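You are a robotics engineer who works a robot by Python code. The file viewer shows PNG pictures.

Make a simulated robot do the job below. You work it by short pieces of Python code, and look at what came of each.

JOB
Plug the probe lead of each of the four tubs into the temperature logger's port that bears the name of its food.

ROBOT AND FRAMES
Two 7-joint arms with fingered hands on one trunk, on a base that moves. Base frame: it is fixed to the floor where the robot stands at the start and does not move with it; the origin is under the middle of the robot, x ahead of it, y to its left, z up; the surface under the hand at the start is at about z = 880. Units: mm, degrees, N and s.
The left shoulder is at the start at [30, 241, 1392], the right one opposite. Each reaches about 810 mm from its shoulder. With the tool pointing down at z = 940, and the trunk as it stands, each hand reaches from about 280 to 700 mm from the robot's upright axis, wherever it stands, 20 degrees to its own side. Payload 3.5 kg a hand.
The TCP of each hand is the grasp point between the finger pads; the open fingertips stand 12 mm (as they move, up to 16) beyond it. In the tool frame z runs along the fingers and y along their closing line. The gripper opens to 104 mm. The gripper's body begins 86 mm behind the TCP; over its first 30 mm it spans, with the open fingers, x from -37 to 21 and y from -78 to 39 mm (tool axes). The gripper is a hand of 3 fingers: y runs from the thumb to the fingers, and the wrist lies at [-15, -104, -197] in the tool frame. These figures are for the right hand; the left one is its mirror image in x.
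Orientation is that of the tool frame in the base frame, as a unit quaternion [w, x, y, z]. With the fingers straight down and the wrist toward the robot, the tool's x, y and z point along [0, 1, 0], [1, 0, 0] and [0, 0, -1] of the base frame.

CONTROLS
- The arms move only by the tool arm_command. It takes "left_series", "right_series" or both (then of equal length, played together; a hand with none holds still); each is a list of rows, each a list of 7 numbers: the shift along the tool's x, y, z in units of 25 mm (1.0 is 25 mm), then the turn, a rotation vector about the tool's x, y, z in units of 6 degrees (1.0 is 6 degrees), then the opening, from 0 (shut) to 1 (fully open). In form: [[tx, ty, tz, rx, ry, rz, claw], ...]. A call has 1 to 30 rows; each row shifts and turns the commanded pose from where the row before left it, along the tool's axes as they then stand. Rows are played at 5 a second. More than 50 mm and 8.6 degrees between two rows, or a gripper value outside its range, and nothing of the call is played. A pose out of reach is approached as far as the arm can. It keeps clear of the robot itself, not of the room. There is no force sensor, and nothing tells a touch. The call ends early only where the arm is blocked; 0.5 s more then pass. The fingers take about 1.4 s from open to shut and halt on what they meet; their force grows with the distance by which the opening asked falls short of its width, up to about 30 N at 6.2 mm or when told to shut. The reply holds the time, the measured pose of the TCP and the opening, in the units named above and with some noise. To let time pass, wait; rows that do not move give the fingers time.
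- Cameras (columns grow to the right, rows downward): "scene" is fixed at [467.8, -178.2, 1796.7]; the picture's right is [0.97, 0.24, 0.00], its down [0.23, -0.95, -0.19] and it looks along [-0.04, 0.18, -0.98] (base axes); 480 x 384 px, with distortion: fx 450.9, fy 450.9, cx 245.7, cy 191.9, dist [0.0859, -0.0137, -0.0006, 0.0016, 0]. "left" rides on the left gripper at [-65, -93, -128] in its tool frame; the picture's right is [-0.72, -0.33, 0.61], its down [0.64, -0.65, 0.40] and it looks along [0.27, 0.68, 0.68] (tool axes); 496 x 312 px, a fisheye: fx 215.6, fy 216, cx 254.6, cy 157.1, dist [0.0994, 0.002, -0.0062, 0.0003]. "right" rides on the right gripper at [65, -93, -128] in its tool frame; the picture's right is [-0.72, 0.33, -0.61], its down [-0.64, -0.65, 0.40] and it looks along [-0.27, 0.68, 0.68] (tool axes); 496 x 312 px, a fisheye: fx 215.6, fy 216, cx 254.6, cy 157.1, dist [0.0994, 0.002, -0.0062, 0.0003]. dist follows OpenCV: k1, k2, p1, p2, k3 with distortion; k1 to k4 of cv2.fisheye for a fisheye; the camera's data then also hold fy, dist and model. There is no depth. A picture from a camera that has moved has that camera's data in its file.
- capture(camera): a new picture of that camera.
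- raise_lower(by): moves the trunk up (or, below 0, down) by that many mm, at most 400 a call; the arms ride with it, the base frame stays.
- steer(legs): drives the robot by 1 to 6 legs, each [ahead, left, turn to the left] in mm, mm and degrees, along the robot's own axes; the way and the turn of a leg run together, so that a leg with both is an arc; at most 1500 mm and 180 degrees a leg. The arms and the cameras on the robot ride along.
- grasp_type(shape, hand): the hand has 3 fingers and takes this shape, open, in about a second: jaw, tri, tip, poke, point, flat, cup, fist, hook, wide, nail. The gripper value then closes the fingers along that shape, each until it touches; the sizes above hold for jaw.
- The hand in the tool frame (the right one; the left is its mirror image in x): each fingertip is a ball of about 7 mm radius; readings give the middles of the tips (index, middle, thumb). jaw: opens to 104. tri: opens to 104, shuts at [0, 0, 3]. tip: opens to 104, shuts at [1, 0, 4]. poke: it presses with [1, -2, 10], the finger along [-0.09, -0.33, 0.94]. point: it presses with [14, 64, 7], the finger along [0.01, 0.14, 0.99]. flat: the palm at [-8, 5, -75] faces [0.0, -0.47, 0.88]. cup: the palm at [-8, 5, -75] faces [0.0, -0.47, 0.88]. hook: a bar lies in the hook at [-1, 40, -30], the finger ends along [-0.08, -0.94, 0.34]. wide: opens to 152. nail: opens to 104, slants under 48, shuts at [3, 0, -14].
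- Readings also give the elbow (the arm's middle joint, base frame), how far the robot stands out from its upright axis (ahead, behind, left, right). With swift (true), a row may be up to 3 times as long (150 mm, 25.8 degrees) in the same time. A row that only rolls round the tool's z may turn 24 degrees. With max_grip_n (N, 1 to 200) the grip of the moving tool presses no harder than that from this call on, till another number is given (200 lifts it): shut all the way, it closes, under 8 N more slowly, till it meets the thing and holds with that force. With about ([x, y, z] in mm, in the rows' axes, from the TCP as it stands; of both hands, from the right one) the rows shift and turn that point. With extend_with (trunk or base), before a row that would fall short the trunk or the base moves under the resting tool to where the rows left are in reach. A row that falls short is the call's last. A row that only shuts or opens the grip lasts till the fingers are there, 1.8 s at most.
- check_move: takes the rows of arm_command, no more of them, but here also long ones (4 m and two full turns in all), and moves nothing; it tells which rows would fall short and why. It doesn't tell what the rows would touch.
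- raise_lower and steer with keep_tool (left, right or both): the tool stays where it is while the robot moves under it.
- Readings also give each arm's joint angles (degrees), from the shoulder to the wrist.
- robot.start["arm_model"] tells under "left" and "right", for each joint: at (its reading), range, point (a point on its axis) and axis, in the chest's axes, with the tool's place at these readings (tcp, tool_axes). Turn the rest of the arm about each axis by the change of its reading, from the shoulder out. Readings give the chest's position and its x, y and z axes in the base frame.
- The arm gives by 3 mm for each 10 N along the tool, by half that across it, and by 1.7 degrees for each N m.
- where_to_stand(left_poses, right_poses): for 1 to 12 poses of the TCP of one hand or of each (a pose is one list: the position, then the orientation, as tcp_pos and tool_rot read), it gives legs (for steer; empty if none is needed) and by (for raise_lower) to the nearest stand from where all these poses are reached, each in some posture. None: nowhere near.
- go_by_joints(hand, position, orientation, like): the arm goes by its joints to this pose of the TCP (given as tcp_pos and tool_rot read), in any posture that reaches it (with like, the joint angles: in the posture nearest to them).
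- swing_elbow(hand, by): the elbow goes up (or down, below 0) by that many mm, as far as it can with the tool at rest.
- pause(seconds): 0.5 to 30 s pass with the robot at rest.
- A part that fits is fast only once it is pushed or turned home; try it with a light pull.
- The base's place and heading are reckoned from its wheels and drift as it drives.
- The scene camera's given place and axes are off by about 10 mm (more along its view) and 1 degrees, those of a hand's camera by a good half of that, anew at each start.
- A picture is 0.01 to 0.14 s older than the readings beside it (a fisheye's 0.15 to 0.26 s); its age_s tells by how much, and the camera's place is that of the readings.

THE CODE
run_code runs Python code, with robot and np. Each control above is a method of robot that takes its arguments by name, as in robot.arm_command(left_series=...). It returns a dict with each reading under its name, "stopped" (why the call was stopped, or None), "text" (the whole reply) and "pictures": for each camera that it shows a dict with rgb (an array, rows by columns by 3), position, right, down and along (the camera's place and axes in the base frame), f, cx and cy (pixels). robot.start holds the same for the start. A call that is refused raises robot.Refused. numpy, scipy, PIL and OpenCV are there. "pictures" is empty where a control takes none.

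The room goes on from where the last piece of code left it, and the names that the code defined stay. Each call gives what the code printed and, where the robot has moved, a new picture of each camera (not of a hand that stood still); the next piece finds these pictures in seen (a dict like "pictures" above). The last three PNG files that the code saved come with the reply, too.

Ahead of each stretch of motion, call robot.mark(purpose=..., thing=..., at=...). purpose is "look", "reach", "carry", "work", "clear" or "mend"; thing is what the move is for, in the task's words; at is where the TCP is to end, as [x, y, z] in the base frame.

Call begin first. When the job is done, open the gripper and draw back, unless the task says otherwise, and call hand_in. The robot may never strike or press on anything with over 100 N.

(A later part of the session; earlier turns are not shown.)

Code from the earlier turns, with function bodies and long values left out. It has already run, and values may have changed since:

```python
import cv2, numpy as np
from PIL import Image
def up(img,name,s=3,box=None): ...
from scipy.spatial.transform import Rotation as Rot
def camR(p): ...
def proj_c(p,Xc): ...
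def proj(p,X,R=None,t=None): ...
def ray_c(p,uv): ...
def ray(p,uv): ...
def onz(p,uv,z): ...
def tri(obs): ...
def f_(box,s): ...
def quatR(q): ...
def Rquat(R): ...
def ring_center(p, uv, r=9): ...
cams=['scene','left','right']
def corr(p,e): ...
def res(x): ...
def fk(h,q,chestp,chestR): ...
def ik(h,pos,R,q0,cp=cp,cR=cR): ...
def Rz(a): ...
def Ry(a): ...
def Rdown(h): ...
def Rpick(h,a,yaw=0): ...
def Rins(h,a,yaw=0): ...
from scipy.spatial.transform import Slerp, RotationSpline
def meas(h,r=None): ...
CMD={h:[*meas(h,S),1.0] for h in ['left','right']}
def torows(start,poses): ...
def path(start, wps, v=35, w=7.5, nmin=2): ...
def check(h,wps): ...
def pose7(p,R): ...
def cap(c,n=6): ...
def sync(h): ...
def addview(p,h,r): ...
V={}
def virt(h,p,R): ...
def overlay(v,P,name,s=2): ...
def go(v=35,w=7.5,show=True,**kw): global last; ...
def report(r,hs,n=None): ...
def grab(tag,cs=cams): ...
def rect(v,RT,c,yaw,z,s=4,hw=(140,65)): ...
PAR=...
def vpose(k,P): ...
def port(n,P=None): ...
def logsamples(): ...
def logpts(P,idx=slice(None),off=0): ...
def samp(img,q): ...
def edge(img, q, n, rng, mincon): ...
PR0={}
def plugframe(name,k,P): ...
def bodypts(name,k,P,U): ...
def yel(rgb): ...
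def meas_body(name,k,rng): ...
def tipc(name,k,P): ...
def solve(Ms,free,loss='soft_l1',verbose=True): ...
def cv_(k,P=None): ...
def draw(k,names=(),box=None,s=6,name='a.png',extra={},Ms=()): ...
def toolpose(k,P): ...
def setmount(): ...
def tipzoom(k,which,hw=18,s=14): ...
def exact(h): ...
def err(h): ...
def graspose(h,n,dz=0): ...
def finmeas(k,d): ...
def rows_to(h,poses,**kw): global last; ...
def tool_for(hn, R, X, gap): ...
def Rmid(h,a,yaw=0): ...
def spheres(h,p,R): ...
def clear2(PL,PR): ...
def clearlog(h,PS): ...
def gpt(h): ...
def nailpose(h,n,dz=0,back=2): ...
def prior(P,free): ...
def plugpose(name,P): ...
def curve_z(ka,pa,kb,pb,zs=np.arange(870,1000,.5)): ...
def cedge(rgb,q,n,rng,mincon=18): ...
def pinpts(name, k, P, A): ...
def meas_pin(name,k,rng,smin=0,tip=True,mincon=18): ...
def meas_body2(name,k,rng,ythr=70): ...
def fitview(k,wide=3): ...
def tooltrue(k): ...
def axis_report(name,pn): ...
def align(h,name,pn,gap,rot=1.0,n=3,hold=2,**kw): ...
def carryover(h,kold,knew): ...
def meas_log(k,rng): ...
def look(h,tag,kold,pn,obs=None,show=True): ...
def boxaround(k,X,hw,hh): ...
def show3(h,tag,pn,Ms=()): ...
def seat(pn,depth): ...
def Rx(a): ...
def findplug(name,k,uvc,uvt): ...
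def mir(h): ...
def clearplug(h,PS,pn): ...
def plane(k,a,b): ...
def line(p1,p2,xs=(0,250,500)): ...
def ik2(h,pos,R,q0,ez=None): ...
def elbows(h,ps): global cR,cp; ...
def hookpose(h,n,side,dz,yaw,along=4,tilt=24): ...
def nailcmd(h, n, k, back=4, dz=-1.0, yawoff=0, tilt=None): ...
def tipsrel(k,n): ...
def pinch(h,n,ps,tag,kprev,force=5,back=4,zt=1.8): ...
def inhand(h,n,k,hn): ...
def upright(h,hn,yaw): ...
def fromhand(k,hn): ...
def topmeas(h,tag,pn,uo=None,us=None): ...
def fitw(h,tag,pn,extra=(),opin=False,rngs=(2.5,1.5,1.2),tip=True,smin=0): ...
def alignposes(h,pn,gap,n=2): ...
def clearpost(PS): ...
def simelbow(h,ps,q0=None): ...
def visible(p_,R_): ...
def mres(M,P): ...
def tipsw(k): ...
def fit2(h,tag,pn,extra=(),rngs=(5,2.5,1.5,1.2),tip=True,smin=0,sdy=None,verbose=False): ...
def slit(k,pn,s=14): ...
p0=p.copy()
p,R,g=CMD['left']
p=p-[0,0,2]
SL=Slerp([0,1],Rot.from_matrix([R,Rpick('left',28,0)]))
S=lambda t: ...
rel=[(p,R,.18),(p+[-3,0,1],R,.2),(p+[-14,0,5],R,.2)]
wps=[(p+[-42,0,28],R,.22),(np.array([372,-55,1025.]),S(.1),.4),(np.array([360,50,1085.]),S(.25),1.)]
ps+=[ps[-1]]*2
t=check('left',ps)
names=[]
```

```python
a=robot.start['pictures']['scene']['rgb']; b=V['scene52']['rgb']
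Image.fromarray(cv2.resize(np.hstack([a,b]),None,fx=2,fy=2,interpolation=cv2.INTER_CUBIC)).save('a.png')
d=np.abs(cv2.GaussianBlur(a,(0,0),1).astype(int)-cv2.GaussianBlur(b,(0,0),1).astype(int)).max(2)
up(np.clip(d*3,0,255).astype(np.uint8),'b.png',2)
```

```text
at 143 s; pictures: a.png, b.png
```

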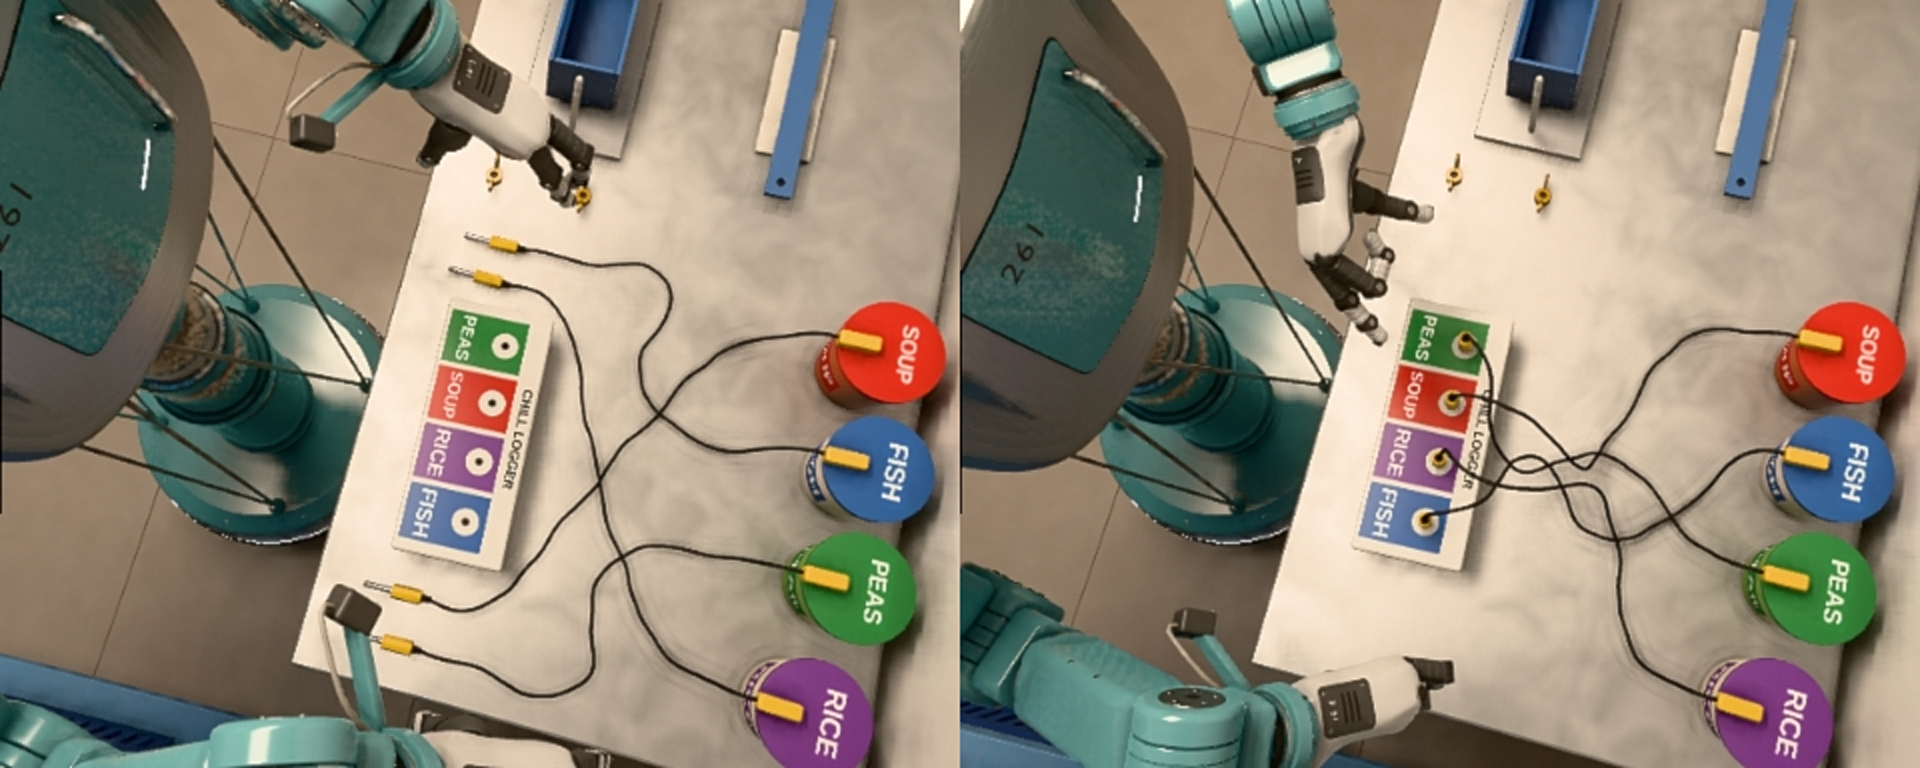

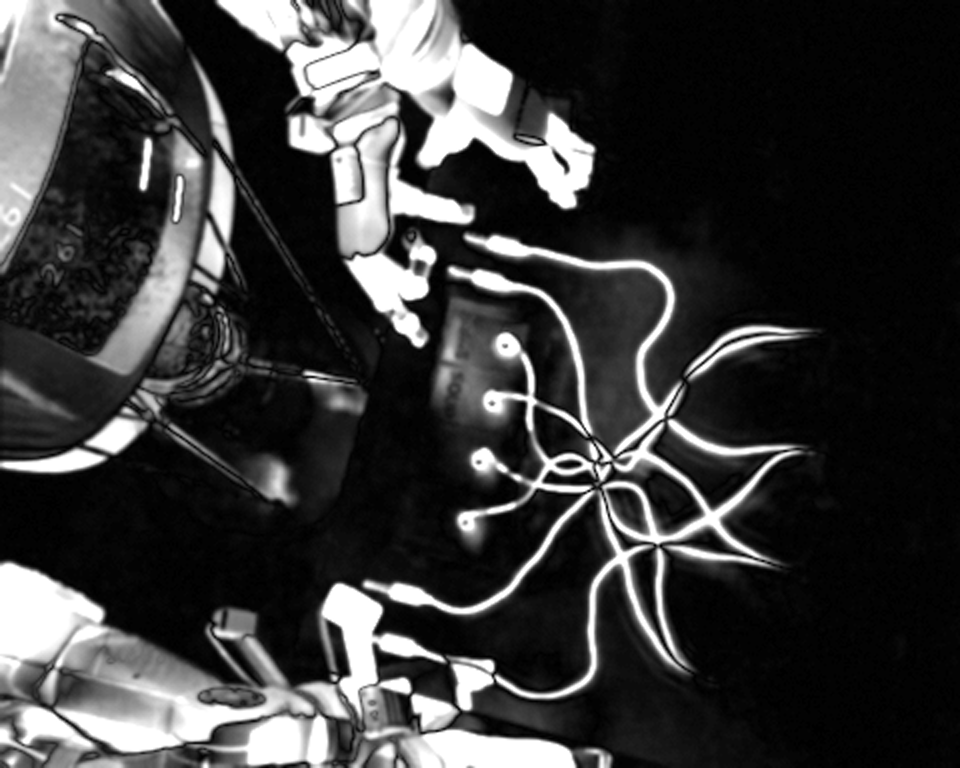

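Request:
hand_in()

```text
Handed in.
```

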